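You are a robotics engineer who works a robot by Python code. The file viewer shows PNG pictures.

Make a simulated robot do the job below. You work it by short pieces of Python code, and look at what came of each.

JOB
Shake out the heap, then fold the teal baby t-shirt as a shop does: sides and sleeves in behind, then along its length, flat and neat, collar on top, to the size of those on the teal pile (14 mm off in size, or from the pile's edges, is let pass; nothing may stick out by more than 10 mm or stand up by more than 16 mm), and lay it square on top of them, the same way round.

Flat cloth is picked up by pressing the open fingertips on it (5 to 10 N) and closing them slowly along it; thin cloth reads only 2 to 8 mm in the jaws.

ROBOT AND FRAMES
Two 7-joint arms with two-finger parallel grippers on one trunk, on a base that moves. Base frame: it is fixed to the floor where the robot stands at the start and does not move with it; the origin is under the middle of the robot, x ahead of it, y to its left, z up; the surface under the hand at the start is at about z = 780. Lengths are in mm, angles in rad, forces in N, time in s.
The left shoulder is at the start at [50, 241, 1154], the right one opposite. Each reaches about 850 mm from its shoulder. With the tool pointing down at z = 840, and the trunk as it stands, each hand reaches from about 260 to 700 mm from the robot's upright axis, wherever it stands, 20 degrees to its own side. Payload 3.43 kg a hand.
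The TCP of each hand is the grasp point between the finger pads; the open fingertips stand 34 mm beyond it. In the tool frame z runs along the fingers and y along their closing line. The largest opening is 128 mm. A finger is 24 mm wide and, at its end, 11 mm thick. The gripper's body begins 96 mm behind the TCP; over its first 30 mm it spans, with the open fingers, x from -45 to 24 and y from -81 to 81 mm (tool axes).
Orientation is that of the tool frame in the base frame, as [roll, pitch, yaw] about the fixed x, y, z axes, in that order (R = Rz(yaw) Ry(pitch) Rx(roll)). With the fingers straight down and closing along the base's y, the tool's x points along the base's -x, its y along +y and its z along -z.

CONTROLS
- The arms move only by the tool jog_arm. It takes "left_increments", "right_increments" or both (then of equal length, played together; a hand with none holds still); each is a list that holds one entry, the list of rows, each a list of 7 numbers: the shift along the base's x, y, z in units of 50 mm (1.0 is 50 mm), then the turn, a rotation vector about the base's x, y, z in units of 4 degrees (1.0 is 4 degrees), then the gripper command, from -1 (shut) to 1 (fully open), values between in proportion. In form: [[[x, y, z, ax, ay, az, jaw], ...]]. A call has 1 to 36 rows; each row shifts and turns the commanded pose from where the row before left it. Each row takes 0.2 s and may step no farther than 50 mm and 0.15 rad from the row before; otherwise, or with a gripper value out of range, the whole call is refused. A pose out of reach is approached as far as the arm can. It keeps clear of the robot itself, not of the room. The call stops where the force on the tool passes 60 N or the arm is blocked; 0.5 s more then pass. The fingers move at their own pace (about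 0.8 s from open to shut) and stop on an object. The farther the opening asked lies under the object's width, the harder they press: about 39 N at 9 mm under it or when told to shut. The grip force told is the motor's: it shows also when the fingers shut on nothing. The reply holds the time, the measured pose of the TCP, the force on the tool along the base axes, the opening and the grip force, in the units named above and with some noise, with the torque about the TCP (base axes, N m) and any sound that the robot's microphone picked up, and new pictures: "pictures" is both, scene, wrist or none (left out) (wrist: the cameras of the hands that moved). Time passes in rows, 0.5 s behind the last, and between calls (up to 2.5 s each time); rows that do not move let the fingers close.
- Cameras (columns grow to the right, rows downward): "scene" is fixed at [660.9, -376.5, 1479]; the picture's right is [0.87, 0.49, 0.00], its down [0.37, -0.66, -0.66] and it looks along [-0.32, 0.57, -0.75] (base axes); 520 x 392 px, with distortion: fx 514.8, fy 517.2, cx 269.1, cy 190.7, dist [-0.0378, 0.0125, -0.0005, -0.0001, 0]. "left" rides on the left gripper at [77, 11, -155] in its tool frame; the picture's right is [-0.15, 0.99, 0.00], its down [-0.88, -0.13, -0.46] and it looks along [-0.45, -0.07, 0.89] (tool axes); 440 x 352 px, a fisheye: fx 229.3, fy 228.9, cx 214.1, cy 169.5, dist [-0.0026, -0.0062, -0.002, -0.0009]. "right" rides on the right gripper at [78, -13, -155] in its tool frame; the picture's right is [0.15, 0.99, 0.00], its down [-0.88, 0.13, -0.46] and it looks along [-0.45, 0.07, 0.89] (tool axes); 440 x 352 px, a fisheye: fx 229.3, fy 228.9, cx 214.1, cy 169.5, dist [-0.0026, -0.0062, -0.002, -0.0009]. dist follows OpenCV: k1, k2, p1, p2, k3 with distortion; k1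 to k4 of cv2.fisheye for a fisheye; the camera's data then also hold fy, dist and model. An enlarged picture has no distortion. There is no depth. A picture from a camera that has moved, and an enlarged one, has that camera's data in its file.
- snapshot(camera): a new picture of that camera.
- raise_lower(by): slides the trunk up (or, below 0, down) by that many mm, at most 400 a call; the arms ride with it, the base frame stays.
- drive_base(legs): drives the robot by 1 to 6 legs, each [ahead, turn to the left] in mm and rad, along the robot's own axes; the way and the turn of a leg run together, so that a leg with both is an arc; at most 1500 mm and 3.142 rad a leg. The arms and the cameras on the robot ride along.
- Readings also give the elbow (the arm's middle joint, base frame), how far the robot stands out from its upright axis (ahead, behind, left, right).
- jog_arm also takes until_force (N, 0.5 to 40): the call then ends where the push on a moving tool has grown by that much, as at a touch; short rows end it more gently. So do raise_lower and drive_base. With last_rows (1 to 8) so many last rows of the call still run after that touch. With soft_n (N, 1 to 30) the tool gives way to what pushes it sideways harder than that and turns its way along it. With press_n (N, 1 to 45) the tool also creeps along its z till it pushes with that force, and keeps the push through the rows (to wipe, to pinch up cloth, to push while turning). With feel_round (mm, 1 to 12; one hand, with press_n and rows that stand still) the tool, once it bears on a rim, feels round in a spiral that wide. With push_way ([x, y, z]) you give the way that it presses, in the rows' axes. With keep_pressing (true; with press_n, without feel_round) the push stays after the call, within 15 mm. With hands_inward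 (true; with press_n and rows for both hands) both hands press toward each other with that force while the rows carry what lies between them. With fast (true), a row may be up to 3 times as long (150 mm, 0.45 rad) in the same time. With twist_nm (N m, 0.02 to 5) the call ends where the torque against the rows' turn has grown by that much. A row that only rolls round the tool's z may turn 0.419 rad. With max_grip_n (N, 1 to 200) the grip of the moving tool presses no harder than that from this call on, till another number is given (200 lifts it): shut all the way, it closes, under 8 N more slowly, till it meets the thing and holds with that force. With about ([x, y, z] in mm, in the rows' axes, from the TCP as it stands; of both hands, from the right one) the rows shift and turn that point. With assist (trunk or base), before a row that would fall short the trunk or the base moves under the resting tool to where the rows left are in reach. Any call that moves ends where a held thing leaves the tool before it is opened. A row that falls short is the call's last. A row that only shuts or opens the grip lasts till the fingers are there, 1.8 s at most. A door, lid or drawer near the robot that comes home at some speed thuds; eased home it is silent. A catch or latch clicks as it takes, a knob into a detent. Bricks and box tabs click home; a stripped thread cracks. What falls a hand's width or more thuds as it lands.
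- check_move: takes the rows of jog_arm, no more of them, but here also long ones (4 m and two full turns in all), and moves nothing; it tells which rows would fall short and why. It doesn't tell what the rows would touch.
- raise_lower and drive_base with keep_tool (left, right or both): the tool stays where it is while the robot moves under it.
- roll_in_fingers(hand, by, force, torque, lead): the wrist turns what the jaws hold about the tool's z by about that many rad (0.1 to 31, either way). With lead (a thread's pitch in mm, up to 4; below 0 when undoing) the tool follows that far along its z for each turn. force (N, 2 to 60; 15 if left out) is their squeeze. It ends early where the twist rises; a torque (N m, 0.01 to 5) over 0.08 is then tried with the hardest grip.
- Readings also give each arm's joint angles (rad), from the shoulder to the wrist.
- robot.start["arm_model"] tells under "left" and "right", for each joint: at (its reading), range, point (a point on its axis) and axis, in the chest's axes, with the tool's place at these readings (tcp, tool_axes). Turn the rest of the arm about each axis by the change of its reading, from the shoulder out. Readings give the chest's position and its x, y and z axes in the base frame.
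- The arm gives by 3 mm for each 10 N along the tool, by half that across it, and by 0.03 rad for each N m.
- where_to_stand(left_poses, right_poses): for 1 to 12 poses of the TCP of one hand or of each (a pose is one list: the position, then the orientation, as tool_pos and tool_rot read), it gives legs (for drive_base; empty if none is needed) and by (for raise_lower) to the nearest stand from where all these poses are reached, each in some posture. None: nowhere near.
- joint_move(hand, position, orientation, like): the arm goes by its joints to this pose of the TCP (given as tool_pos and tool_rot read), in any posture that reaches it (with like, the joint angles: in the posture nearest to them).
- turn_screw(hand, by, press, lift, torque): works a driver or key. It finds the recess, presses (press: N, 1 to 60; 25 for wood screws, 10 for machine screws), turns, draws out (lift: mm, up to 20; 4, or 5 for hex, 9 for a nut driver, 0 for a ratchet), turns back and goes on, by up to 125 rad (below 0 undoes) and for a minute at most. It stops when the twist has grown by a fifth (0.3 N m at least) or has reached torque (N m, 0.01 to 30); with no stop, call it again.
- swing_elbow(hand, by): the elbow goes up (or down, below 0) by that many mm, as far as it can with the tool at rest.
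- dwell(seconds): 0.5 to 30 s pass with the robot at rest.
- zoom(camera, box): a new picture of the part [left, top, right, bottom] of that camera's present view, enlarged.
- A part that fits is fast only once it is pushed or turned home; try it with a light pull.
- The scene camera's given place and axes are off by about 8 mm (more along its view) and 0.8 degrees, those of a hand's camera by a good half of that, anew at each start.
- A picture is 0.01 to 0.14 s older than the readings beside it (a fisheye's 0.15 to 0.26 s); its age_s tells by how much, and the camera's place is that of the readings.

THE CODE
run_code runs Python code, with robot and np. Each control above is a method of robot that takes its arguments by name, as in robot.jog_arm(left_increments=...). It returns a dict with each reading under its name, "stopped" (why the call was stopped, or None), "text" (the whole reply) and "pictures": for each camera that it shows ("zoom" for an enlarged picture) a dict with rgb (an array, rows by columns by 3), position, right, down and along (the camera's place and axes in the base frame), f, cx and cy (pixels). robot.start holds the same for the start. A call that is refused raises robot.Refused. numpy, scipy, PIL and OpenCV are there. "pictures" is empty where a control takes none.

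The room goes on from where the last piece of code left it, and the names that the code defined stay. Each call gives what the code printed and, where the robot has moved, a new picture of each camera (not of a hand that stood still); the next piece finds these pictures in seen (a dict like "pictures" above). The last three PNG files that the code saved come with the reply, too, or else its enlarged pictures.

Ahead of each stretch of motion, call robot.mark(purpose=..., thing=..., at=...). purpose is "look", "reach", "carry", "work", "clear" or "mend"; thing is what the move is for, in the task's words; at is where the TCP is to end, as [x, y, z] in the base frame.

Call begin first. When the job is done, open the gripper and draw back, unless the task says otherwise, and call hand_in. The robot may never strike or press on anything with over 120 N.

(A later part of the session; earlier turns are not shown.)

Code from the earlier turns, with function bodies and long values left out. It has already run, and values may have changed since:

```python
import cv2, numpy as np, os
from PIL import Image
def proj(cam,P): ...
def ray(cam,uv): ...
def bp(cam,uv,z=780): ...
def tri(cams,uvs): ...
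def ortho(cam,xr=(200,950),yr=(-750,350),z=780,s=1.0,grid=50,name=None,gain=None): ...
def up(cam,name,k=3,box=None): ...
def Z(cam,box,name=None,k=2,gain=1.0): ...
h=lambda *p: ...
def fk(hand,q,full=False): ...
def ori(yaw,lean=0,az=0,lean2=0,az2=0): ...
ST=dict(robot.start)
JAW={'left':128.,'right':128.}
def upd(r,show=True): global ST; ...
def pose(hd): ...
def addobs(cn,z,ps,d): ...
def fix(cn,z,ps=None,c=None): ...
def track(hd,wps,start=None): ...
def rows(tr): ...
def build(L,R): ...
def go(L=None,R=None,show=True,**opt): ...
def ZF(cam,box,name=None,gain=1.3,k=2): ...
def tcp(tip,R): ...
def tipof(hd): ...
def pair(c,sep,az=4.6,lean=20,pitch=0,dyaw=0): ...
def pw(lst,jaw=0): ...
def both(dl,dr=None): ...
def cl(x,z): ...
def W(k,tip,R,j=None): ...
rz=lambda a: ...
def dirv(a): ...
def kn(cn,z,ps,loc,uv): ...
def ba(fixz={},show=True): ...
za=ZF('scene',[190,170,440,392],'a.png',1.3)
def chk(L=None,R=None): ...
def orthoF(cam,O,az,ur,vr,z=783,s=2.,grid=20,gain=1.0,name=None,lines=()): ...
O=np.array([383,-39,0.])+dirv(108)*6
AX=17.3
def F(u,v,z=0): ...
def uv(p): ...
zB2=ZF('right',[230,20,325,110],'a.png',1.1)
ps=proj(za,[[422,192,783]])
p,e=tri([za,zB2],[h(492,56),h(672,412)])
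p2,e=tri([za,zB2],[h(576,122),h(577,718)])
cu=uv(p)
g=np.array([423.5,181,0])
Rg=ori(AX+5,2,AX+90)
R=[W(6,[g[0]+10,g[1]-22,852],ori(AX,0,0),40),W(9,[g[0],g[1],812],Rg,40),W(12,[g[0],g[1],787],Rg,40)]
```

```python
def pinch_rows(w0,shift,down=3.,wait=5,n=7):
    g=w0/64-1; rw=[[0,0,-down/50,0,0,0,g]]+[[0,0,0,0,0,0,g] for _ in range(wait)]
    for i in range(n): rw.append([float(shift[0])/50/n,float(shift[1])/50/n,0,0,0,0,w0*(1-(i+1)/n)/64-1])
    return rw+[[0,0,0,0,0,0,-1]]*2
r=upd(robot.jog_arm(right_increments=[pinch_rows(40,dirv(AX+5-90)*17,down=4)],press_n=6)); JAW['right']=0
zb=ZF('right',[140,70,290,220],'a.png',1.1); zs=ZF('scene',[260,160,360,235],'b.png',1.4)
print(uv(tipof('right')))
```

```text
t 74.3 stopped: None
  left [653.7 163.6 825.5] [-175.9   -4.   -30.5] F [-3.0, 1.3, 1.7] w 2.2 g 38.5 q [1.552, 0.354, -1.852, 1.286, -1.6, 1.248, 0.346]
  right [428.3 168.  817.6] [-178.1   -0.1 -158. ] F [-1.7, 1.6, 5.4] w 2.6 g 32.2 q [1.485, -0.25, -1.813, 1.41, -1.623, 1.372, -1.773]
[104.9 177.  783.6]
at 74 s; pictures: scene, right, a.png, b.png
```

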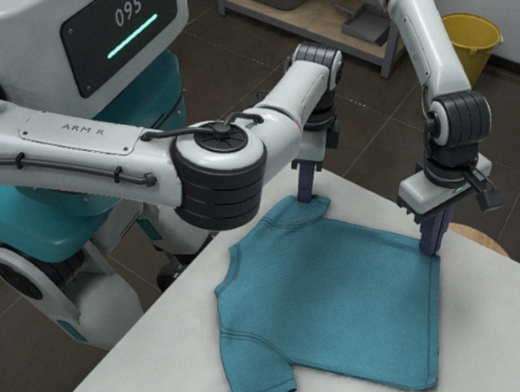

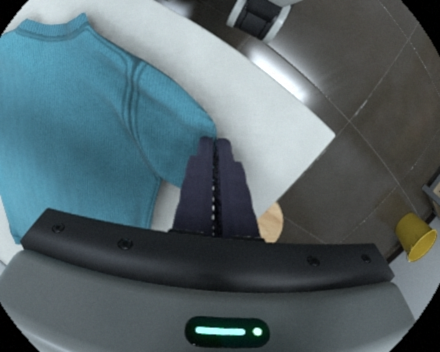

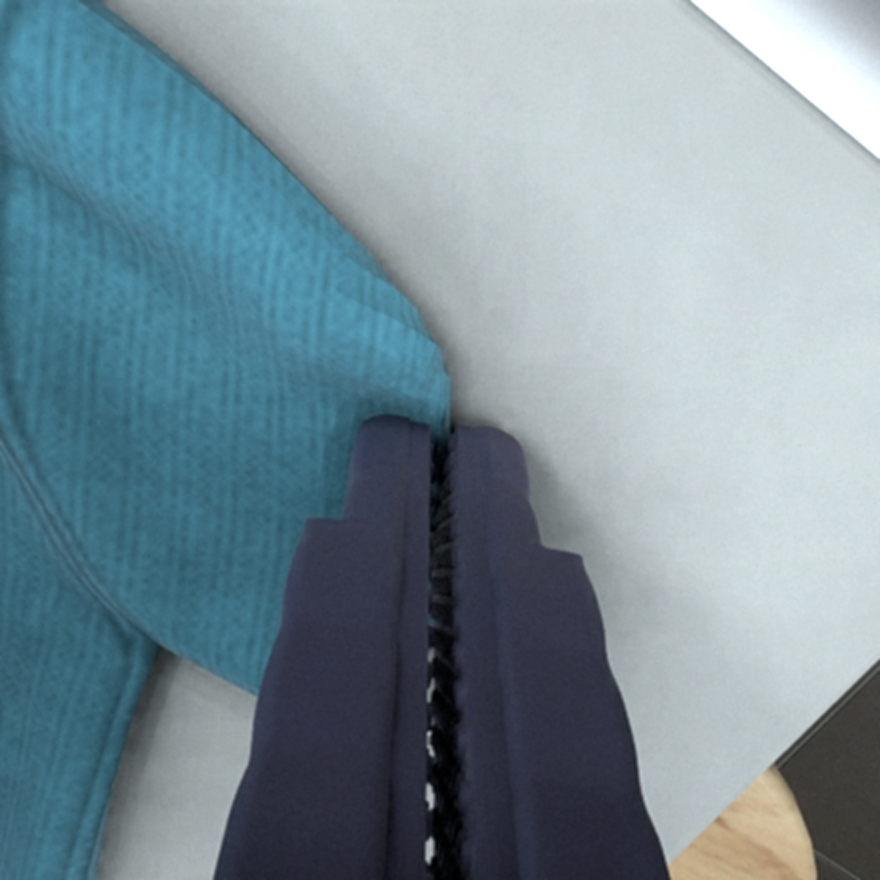

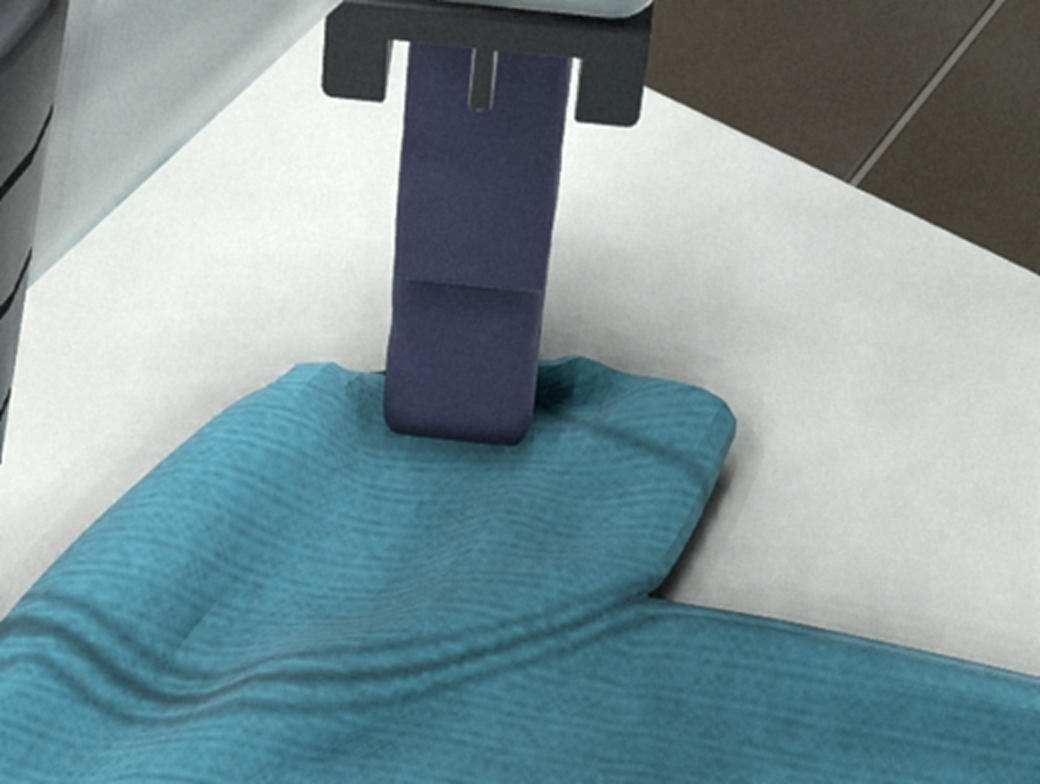

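```python
L=[];R=[]
for i,k in enumerate([4,7,10,13,16,21]):
    f=(i+1)/6; th=np.pi*f
    L.append(W(k,F(322,74.3+32.3*np.cos(th),791+29*np.sin(th)+3*f),ori(150+80*f,6*(1-f),198,8*f,AX-90),0))
    R.append(W(k,F(105-6*f,75+102*np.cos(th),785+88*np.sin(th)+12*f),ori(22-8*f,30*f,AX-90),0))
if chk(L,R):
    robot.mark(purpose='work',thing='fold the left side and sleeve of the teal baby t-shirt in behind',at=R[-1][1].tolist())
    r=go(L,R)
    zs=ZF('scene',[200,180,450,392],'a.png',1.3)
    orthoF(zs,O,AX,(-30,360),(-230,230),gain=1.3,name='b.png',lines=[((0,72),(340,72)),((0,-72),(340,-72))])
```

```text
left_increments 21 max step 6.1 max turn 0.082
right_increments 21 max step 19.2 max turn 0.04
every row is in reach
t 79.0 stopped: None
  left [678.   98.3 827.1] [-173.    -4.3   50. ] F [-3.5, 0.6, 2.5] w 2.4 g 39.3 q [1.491, -0.075, -1.836, 0.667, -1.494, 1.468, 1.546]
  right [489.4 -47.7 823.5] [ 150.4   -1.6 -165.3] F [-0.7, 1.4, -1.2] w 2.4 g 31.1 q [1.276, 0.82, -1.625, 1.929, -1.489, 1.002, -2.313]
at 79 s; pictures: scene, right, left, a.png, b.png
```

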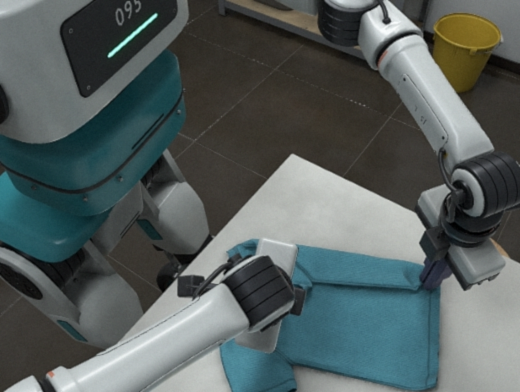

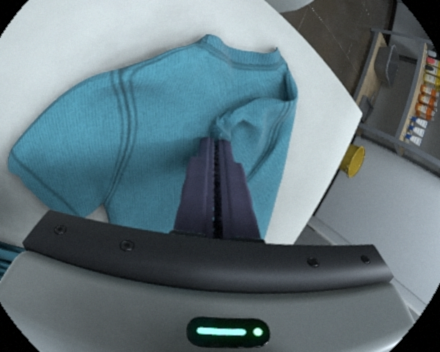

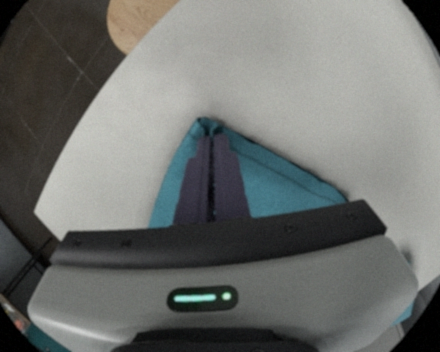

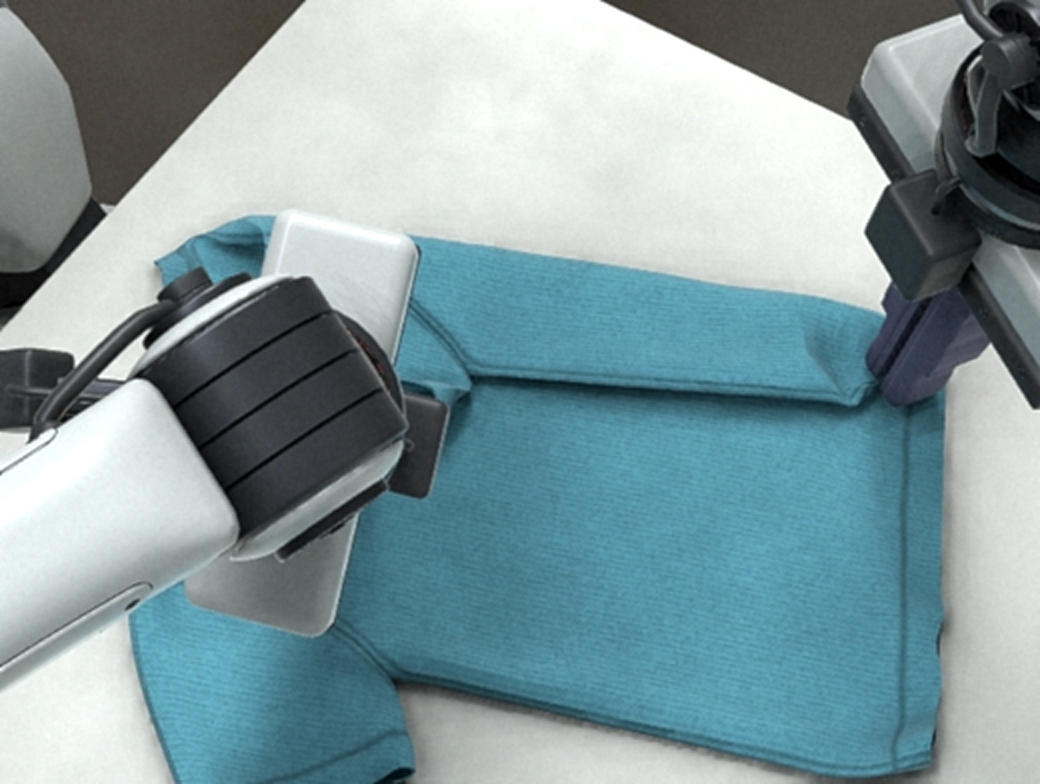

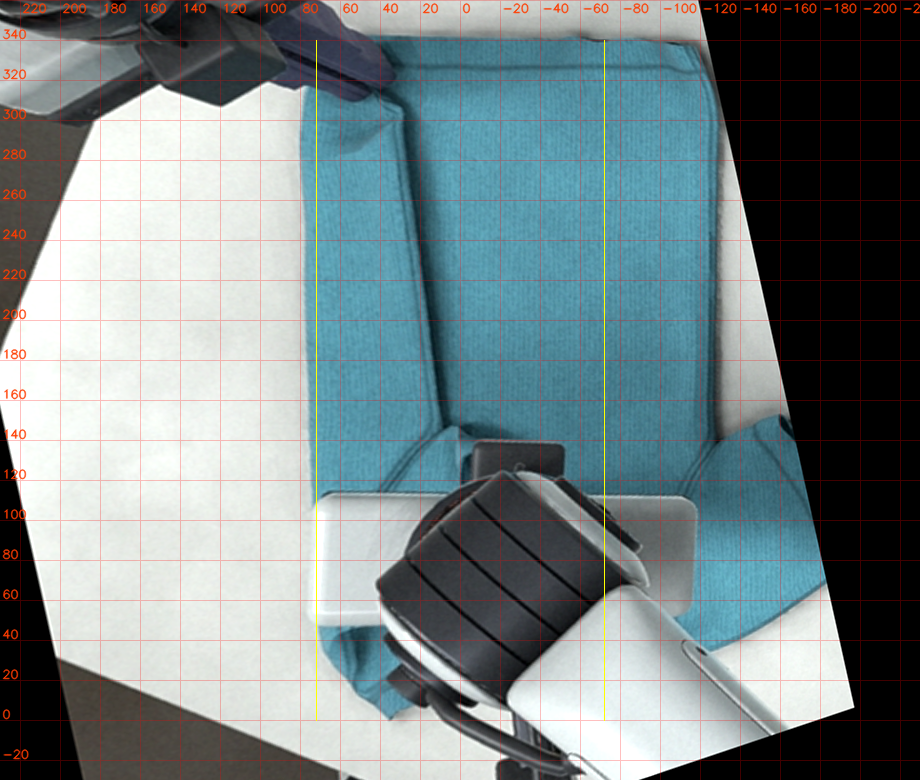

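```python
zr=ZF('right',[170,20,330,230],'a.png',1.1); zl=ZF('left',[130,90,290,230],'b.png',1.5)
ln=[((0,72),(340,72)),((0,-72),(340,-72))]
o1=orthoF(zr,O,AX,(-20,360),(-90,120),z=787,gain=1.1,lines=ln); o2=orthoF(zl,O,AX,(-20,360),(-90,120),z=787,gain=1.5,lines=ln)
Image.fromarray(np.hstack([o1,o2])).save('c.png')
print(uv(zr['position']),uv(zl['position']),uv(zs['position']))
```

```text
[  24.1 -126.4  950.7] [395.5  46.2 989.9] [ 168.1 -413.7 1480.8]
at 79 s; pictures: a.png, b.png, c.png
```

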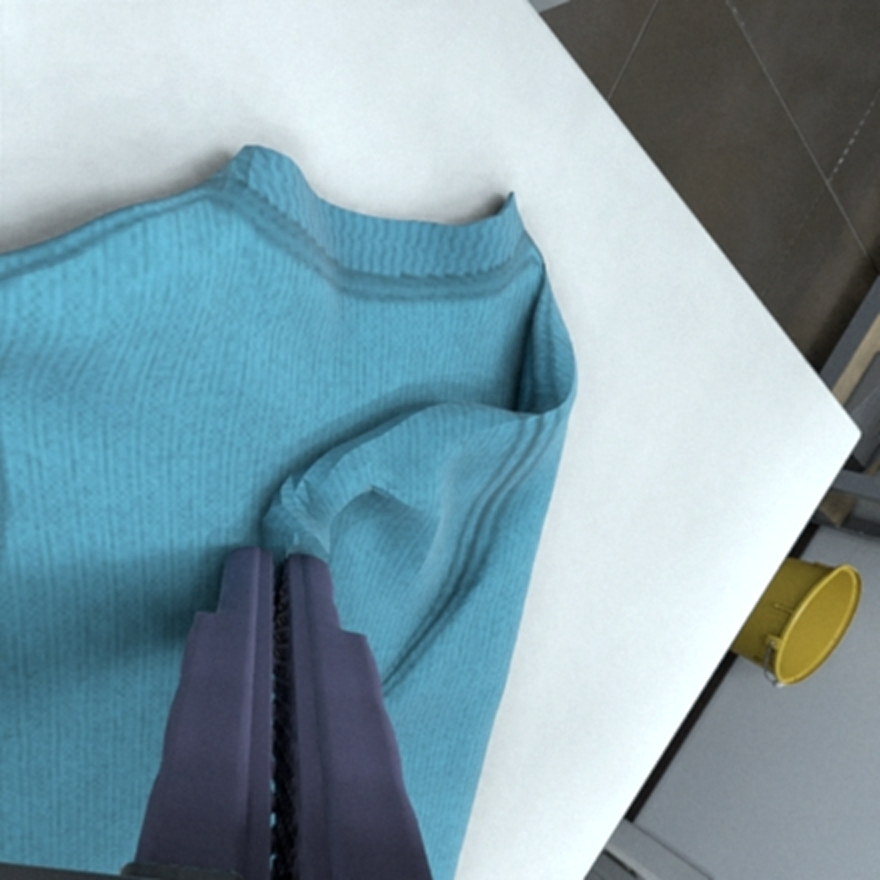

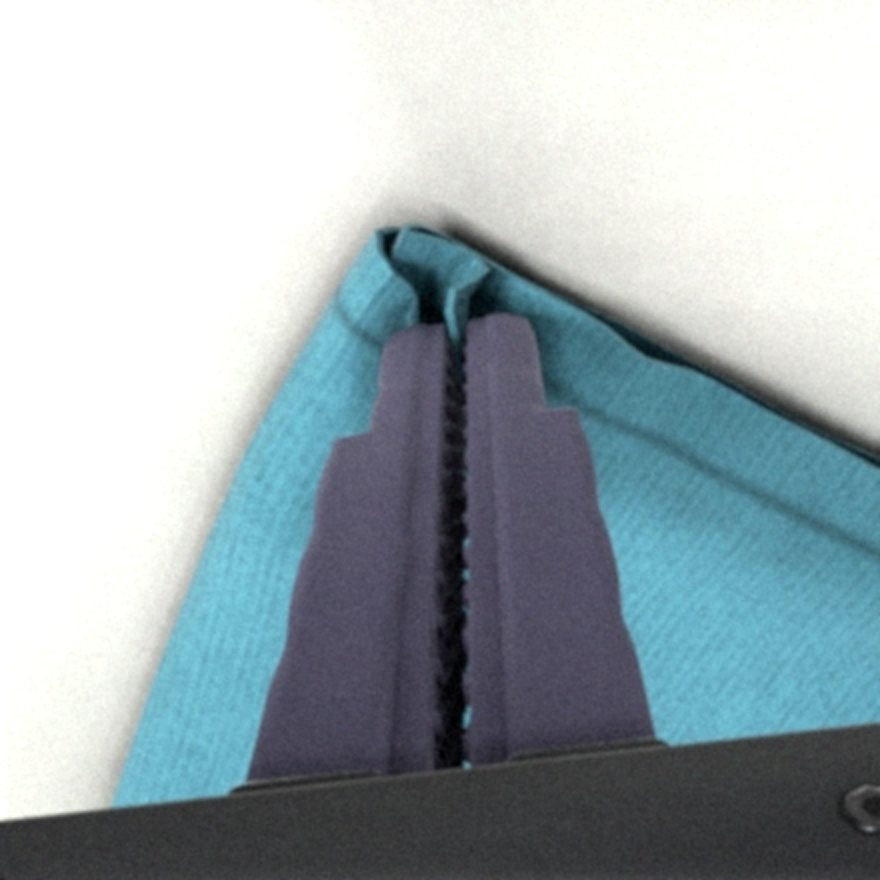

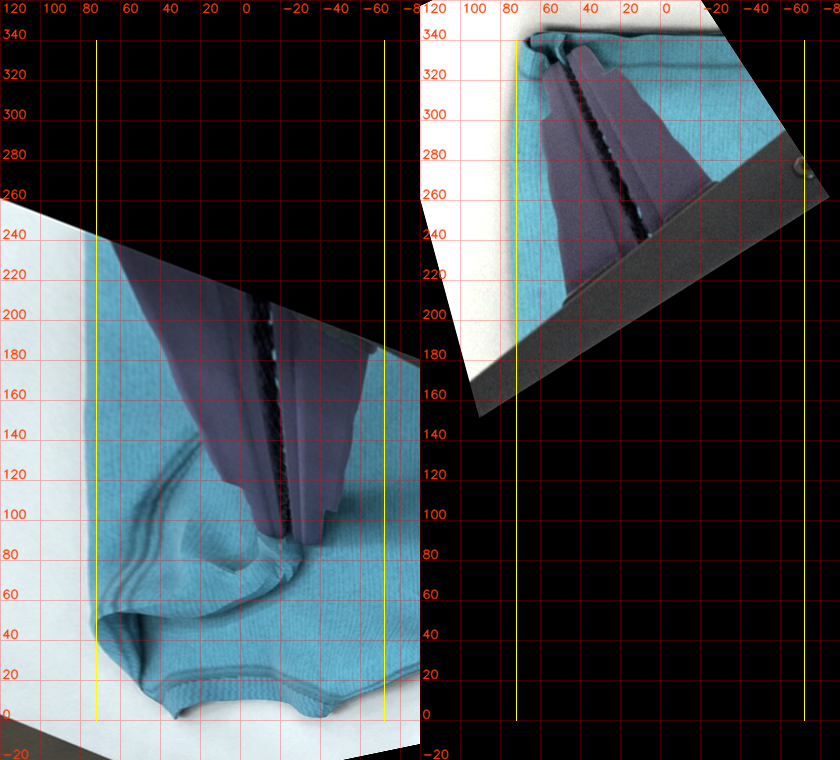

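```python
def reach(hd,tip,R):
    w=[W(24,tip,R,30)]
    t=robot.check_move(**build(w if hd=='left' else None,w if hd=='right' else None))['text']
    return t[:230]
cuffR=F(88,-190,783); hemR=F(327,-115,783)
print(cuffR,hemR)
for lean in(0,5,10): print('L cuff',lean,reach('left',cuffR,ori(AX+175,lean,AX+90)))
for lean in(0,8): print('R hem',lean,reach('right',hemR,ori(AX-135,lean,AX+180)))
for lean in(10,15): print('L hem',lean,reach('left',hemR,ori(AX+200,lean,AX+180)))
```

```text
[ 521.7 -188.5  783. ] [727.6 -45.8 783. ]
L cuff 0 left hand would fall short: row 15, 16, 17, 18, 19, 20, 21, 22 (row 15: the arm would meet the robot's body; short by 17.0 mm and 0.035 rad; no clear posture reaches the last pose from here; with assist the robot looks for a place
L cuff 5 left hand would fall short: row 16, 17, 18, 19, 20, 21, 22, 23 (row 16: the arm would meet the other arm; short by 19.0 mm and 0.035 rad; no clear posture reaches the last pose from here; it does with the tool turned by [-0.436, 0
L cuff 10 left hand would fall short: row 16, 17, 18, 19, 20, 21, 22, 23 (row 16: the arm would meet the other arm; short by 13.0 mm and 0.035 rad; no clear posture reaches the last pose from here; it does with the tool turned by [-0.436, 0
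R hem 0 every row is in reach
R hem 8 every row is in reach
L hem 10 left hand would fall short: row 12, 13, 14, 15, 16, 17, 18, 19, 20, 21, 22 (row 12: the arm would meet the robot's body; short by 8.0 mm and 0.017 rad; no clear posture reaches the last pose from here; it does with the base 100.0 
L hem 15 left hand would fall short: row 14, 15, 16, 17, 18, 19, 20, 21, 22 (row 14: the arm would meet the robot's body; short by 9.0 mm and 0.017 rad; no clear posture reaches the last pose from here; it does with the base 100.0 mm ahead
at 79 s; pictures: scene
```

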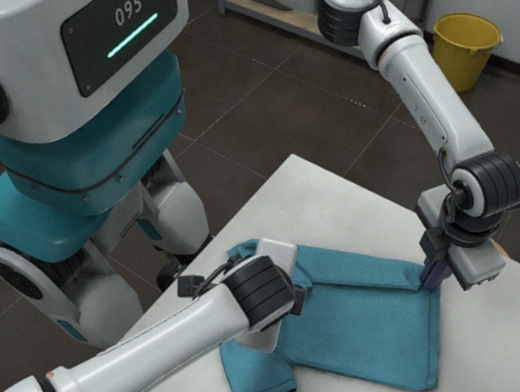

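```python
tl=tipof('left'); tr_=tipof('right'); Rl=pose('left')[1]; Rr=pose('right')[1]
dl=dirv(AX-52); yr=Rr[:,1]; yr=yr if yr@dirv(AX-90)>0 else -yr; dr=dirv(AX-90)
RlV=ori(230,2,AX-90)
L=[W(3,tl+dl*10+[0,0,-1],RlV,22),W(6,tl+dl*27+[0,0,-2],RlV,22),W(9,tl+dl*25+[-3,0,40],ori(234),28),W(14,[690,120,900],ori(250),38)]
R=[W(3,tr_+yr*9,Rr,20),W(6,tr_+yr*9+dr*14+[0,0,2],ori(14,22,AX-90),20),W(9,tr_+dr*22+[0,0,45],ori(16,16,AX-90),28),W(14,[535,-45,905],ori(24),40)]
if chk(L,R):
    robot.mark(purpose='clear',thing='left side of the teal baby t-shirt',at=[690,120,934])
    r=go(L,R)
    robot.mark(purpose='reach',thing='right sleeve and hem corner of the teal baby t-shirt',at=[727,-46,817])
    r=upd(robot.drive_base(legs=[[0,-0.35]])); print(ST['chest position'],ST['robot x, y, heading'])
```

```text
left_increments 14 max step 19.3 max turn 0.075
right_increments 14 max step 21.1 max turn 0.082
every row is in reach
t 82.3 stopped: None
  left [689.9 120.5 934.3] [179.8   0.2  69.8] F [-2.8, 1.5, 2.1] w 37.6 g 0.0 q [1.669, 0.129, -1.724, 0.887, -1.403, 1.52, 1.887]
  right [535.6 -44.1 939.4] [-179.8   -0.2 -156. ] F [-1.2, 1.2, -1.5] w 39.6 g 0.1 q [1.674, 0.476, -1.625, 1.801, -1.482, 1.548, -2.162]
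t 83.9 stopped: None
  left [694.5 -87.8 934.4] [179.8   0.2  49.7] F [-3.4, 2.5, 2.9] w 37.6 g 0.1 q [1.669, 0.127, -1.726, 0.881, -1.403, 1.52, 1.885]
  right [ 491.7 -189.1  939.2] [-180.    -0.1 -176.1] F [0.4, 1.1, -0.7] w 39.6 g 0.1 q [1.672, 0.482, -1.623, 1.808, -1.484, 1.545, -2.161]
[104.3, 4.2, 1153.8] [105.7, 1.9, -0.272]
at 84 s; pictures: scene, right, left
```

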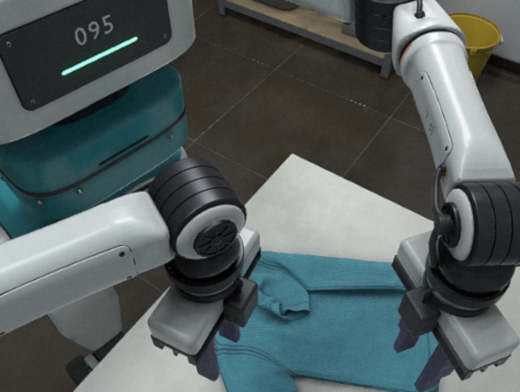

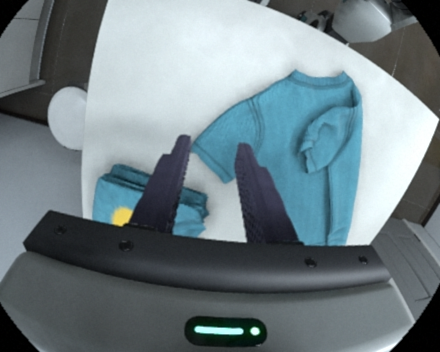

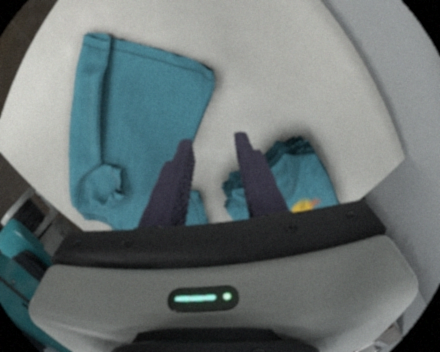

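```python
P6={hd:pose(hd) for hd in('left','right')}
zr=ZF('right',[185,55,375,245]); zl=ZF('left',[60,25,225,235]); zs=ZF('scene',[235,235,345,335],'a.png',1.4)
ln=[((0,72),(340,72)),((0,-72),(340,-72))]
o1=orthoF(zr,O,AX,(-20,360),(-220,100),z=785,gain=1.1,lines=ln); o2=orthoF(zl,O,AX,(-20,360),(-220,100),z=785,gain=1.5,lines=ln)
Image.fromarray(np.hstack([o1,o2])).save('b.png')
zr2=ZF('right',[280,80,370,185],'c.png',1.1)
print(uv(zr['position']),uv(zl['position']))
```

```text
[ -16.7 -174.6 1089.9] [ 356.1 -113.2 1094.6]
at 84 s; pictures: a.png, b.png, c.png
```

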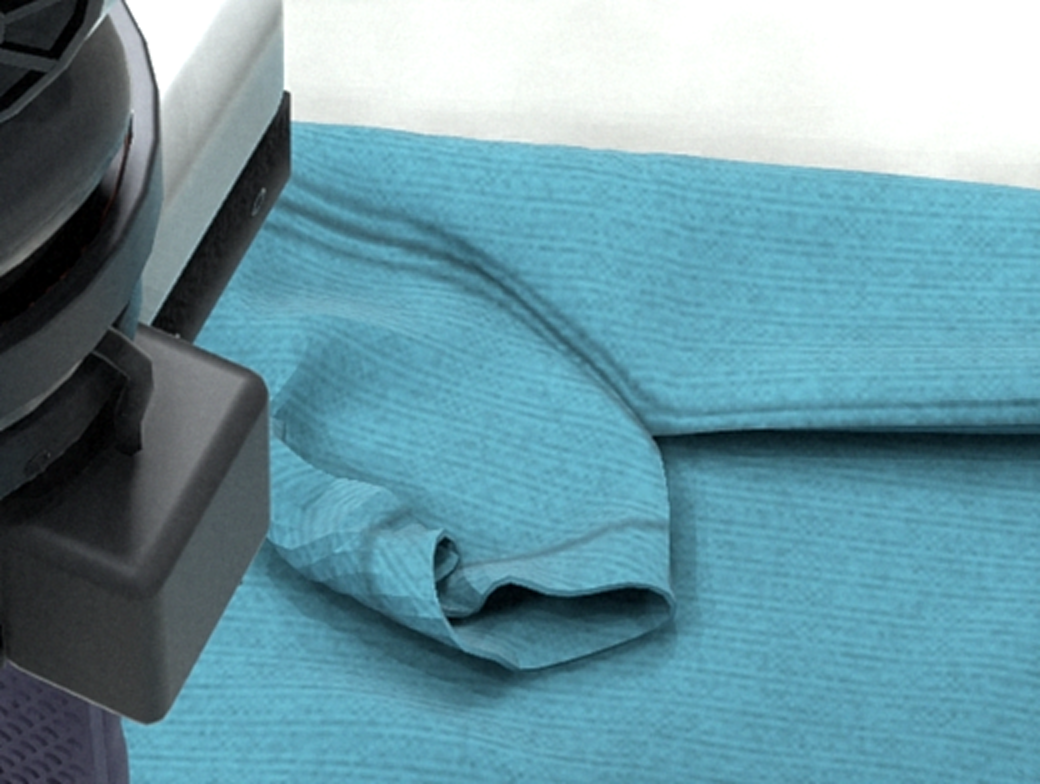

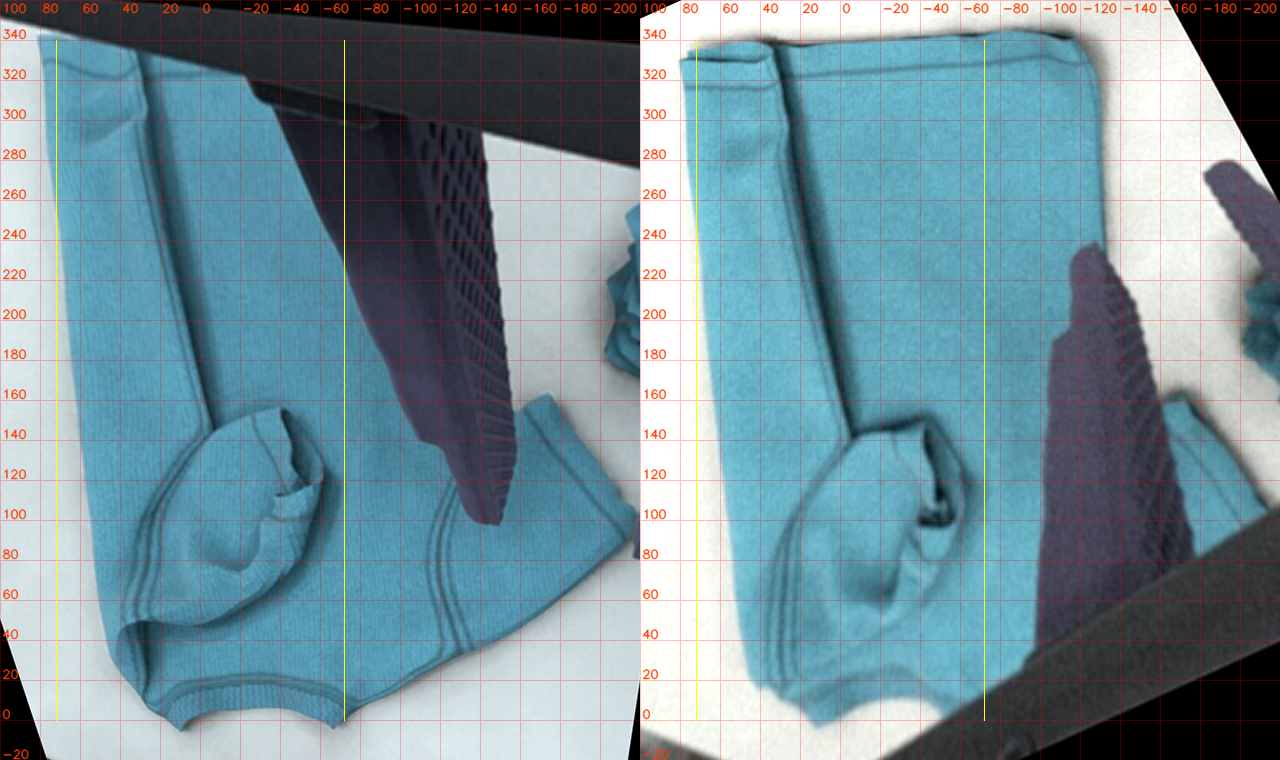

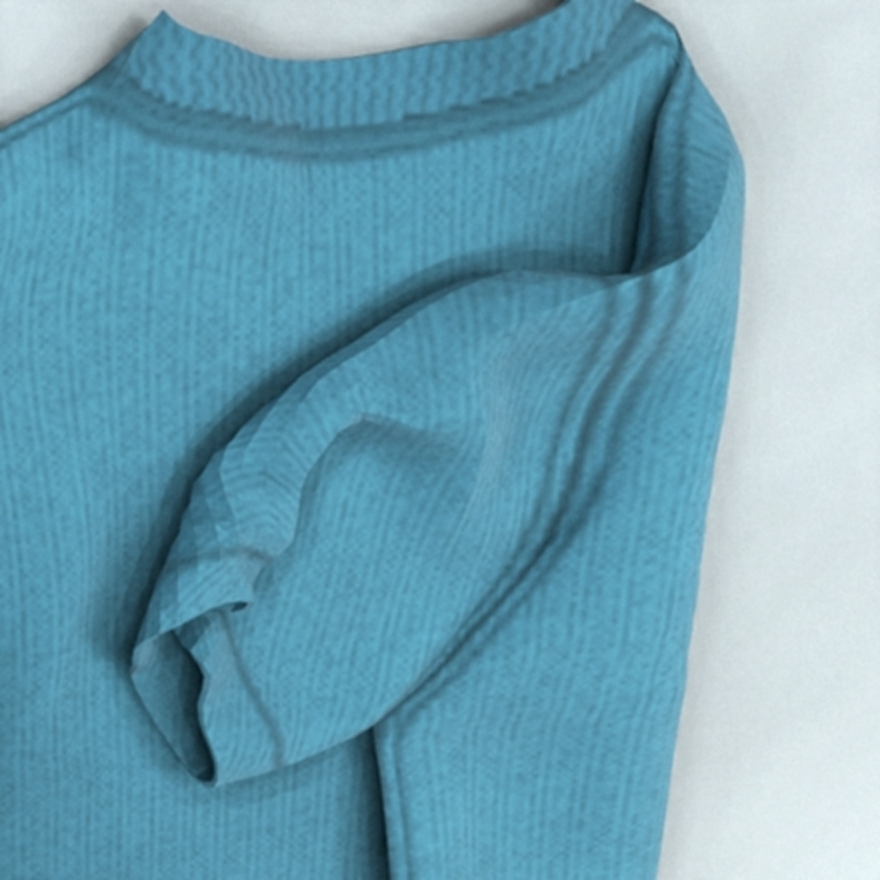

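```python
O=F(-2,-27); AX=21.9
o1=orthoF(zr,O,AX,(-20,360),(-220,100),z=787,gain=1.1,lines=ln); o2=orthoF(zl,O,AX,(-20,360),(-220,100),z=787,gain=1.5,lines=ln)
Image.fromarray(np.hstack([o1,o2])).save('a.png')
zl2=ZF('left',[165,45,235,115],'b.png',1.5); zr2=ZF('right',[180,110,260,190],'c.png',1.1)
```

```text
at 84 s; pictures: a.png, b.png, c.png
```

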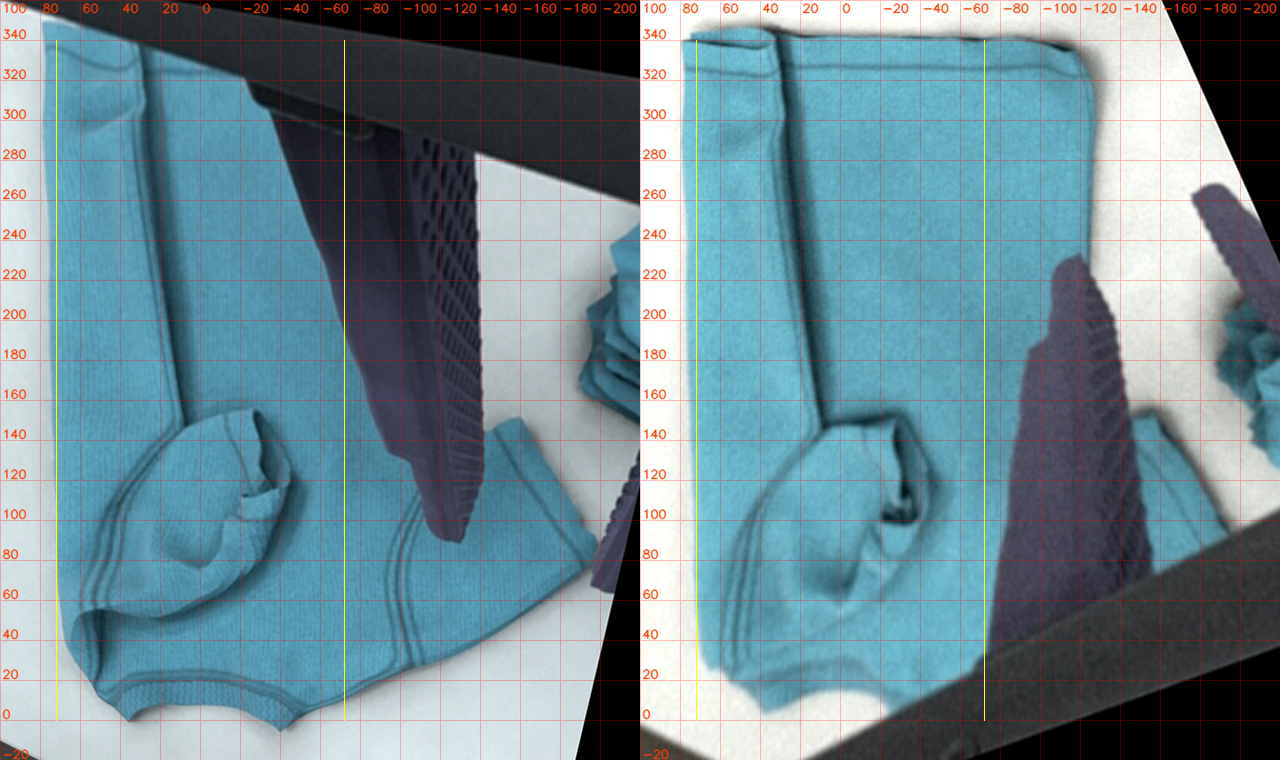

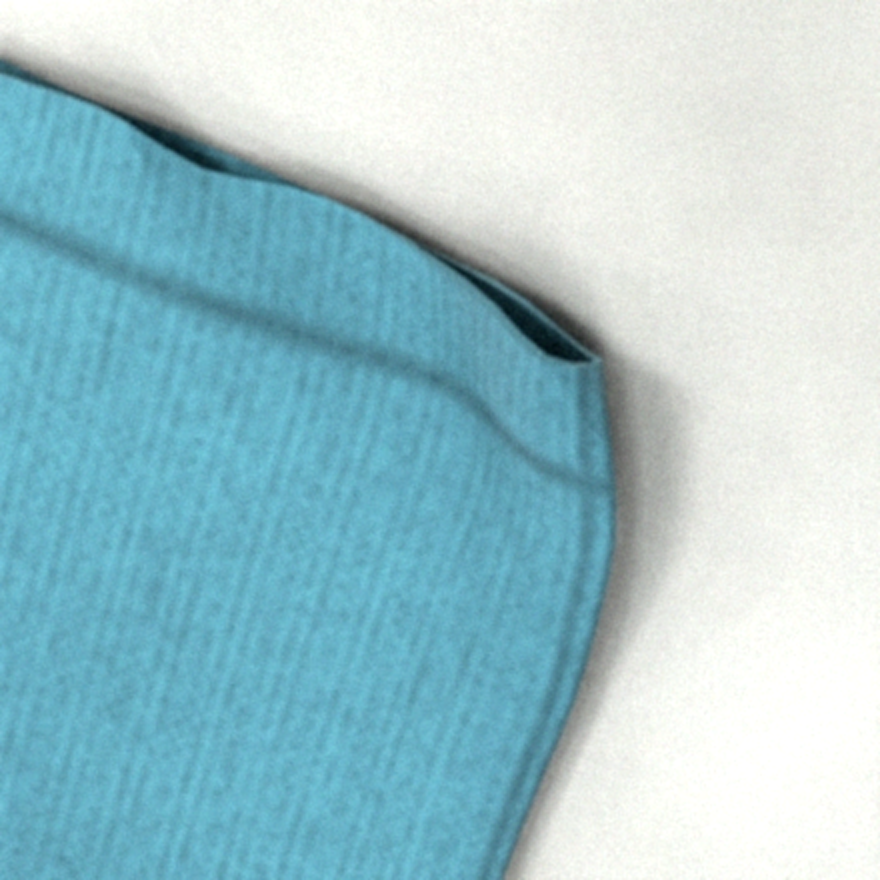

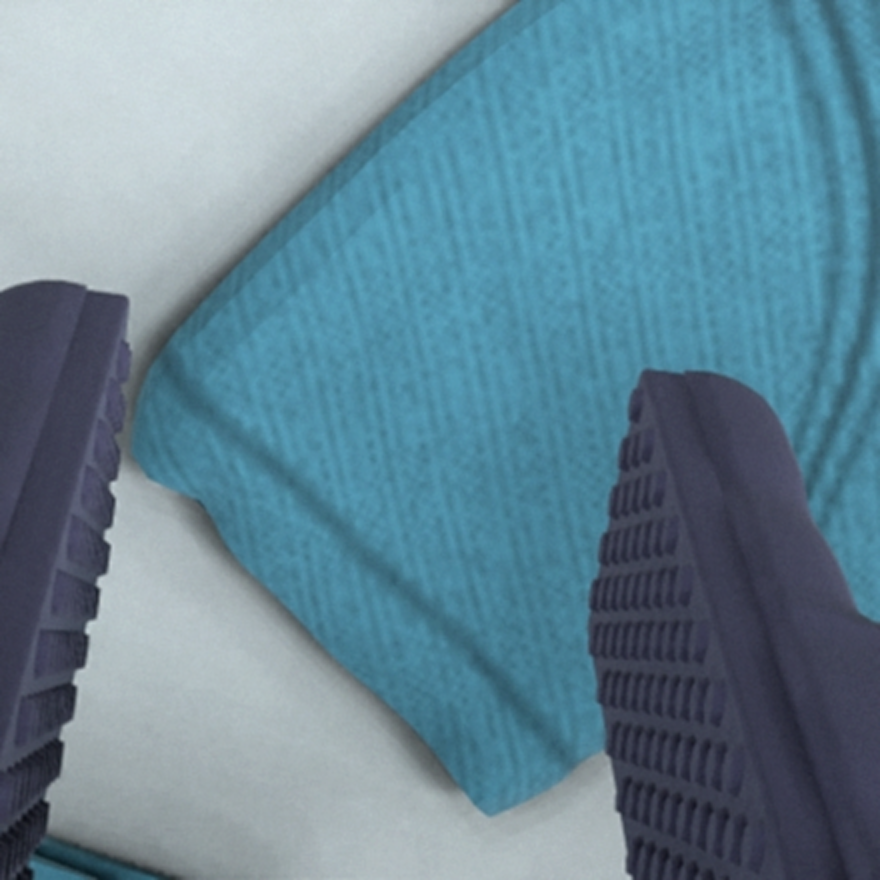

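```python
print(uv(bp(zl2,h(600,358),796)[0]),uv(bp(zr2,h(133,445),786)[0]))
RlG=ori(AX+225); RrG=ori(AX-3,2,AX-90)
gl=F(333,-125); gr=F(81,-195)
L=[W(6,gl+[0,0,835],RlG,38),W(10,gl+[0,0,786],RlG,38)]
R=[W(6,gr+[-3,0,830],RrG,34),W(10,gr+[0,0,786],RrG,34)]
if chk(L,R):
    r=go(L,R)
    zl3=ZF('left',[140,70,290,220],'a.png',1.5); zr3=ZF('right',[140,70,290,220],'b.png',1.1)
```

```text
[ 336.  -118.1  796. ] [  87.8 -198.6  786. ]
left_increments 10 max step 20.3 max turn 0.072
right_increments 10 max step 19.9 max turn 0.064
every row is in reach
t 86.4 stopped: None
  left [742.9 -51.5 819.6] [-179.7    0.    66.9] F [-2.8, 2.6, 2.3] w 37.6 g 0.0 q [1.452, 0.035, -1.773, 0.494, -1.443, 1.374, 1.899]
  right [ 535.2 -212.3  820. ] [ 177.9   -0.1 -161. ] F [0.0, 0.4, -0.6] w 33.9 g 0.1 q [1.452, 0.442, -1.717, 1.557, -1.644, 1.356, -2.621]
at 86 s; pictures: scene, right, left, a.png, b.png
```

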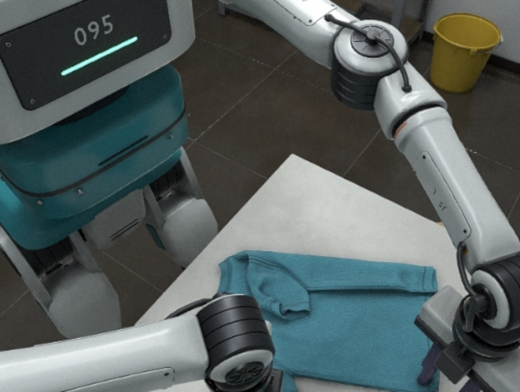

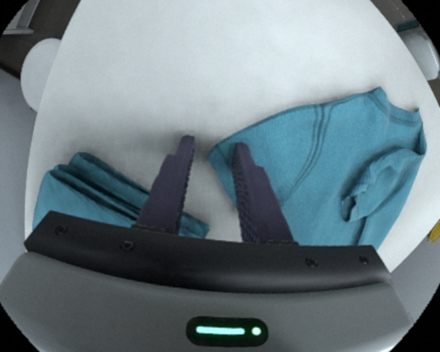

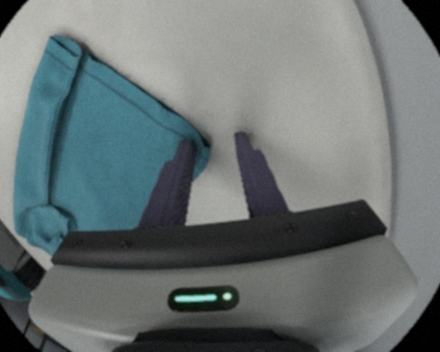

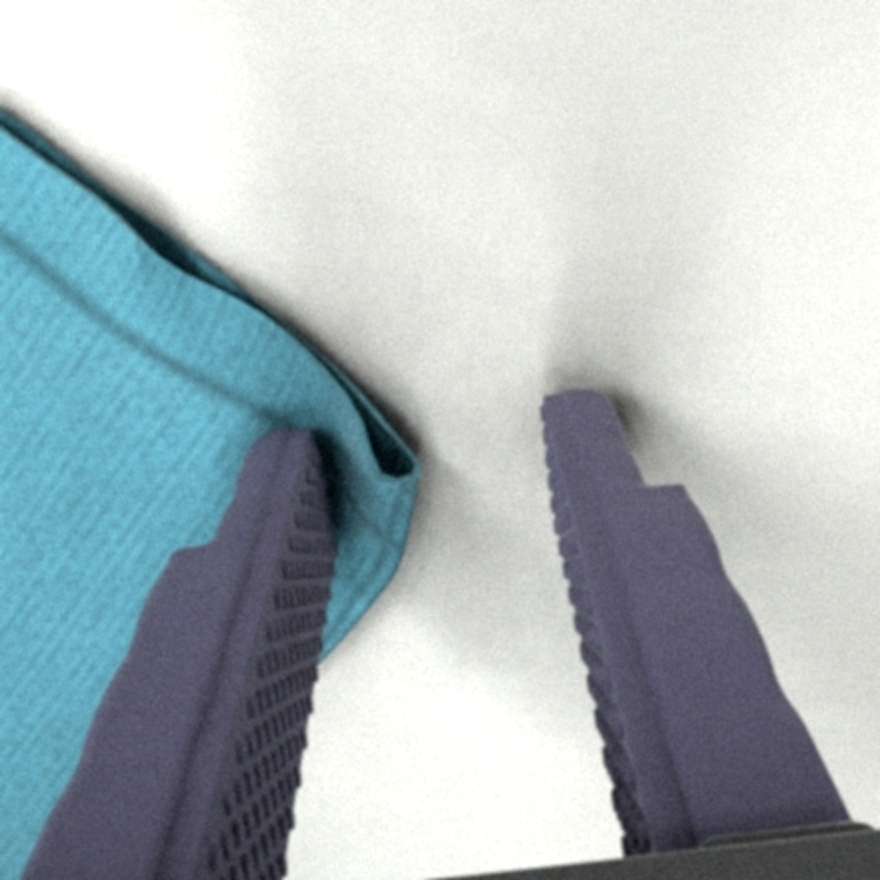

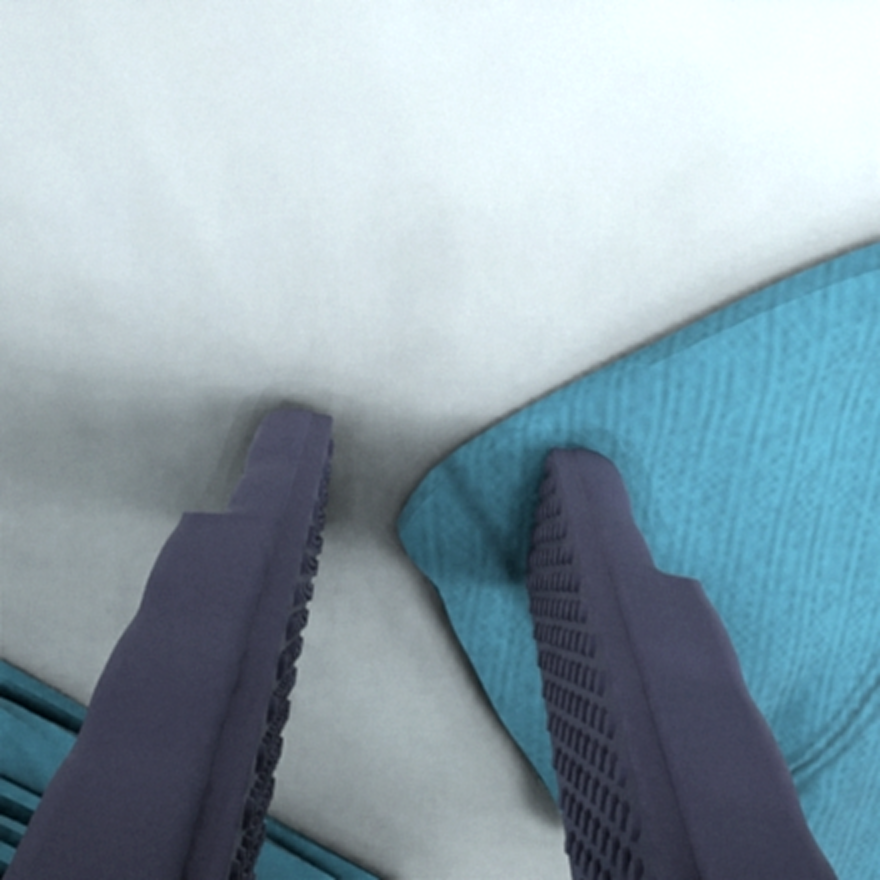

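```python
r=upd(robot.jog_arm(left_increments=[pinch_rows(38,dirv(AX+135)*18,down=2,wait=3)],right_increments=[pinch_rows(34,dirv(AX+87)*14,down=3,wait=3)],press_n=6)); JAW['right']=0; JAW['left']=0
zl3=ZF('left',[140,70,290,220],'a.png',1.5); zr3=ZF('right',[140,70,290,220],'b.png',1.1)
print(uv(tipof('left')),uv(tipof('right')))
zs=ZF('scene',[205,225,450,392])
orthoF(zs,O,AX,(-20,360),(-220,100),z=787,gain=1.3,lines=ln,name='c.png')
```

```text
t 89.3 stopped: None
  left [725.4 -45.5 816.5] [179.9   0.1  66.8] F [-2.7, 2.4, 5.6] w 2.6 g 38.5 q [1.47, 0.15, -1.789, 0.744, -1.466, 1.339, 2.032]
  right [ 532.4 -198.8  816.2] [ 178.     0.5 -161. ] F [1.2, -1.2, 6.0] w 2.2 g 38.6 q [1.443, 0.421, -1.719, 1.571, -1.663, 1.346, -2.581]
[ 319.  -113.1  782.5] [  83.1 -182.1  782.2]
at 89 s; pictures: scene, right, left, a.png, b.png, c.png
```

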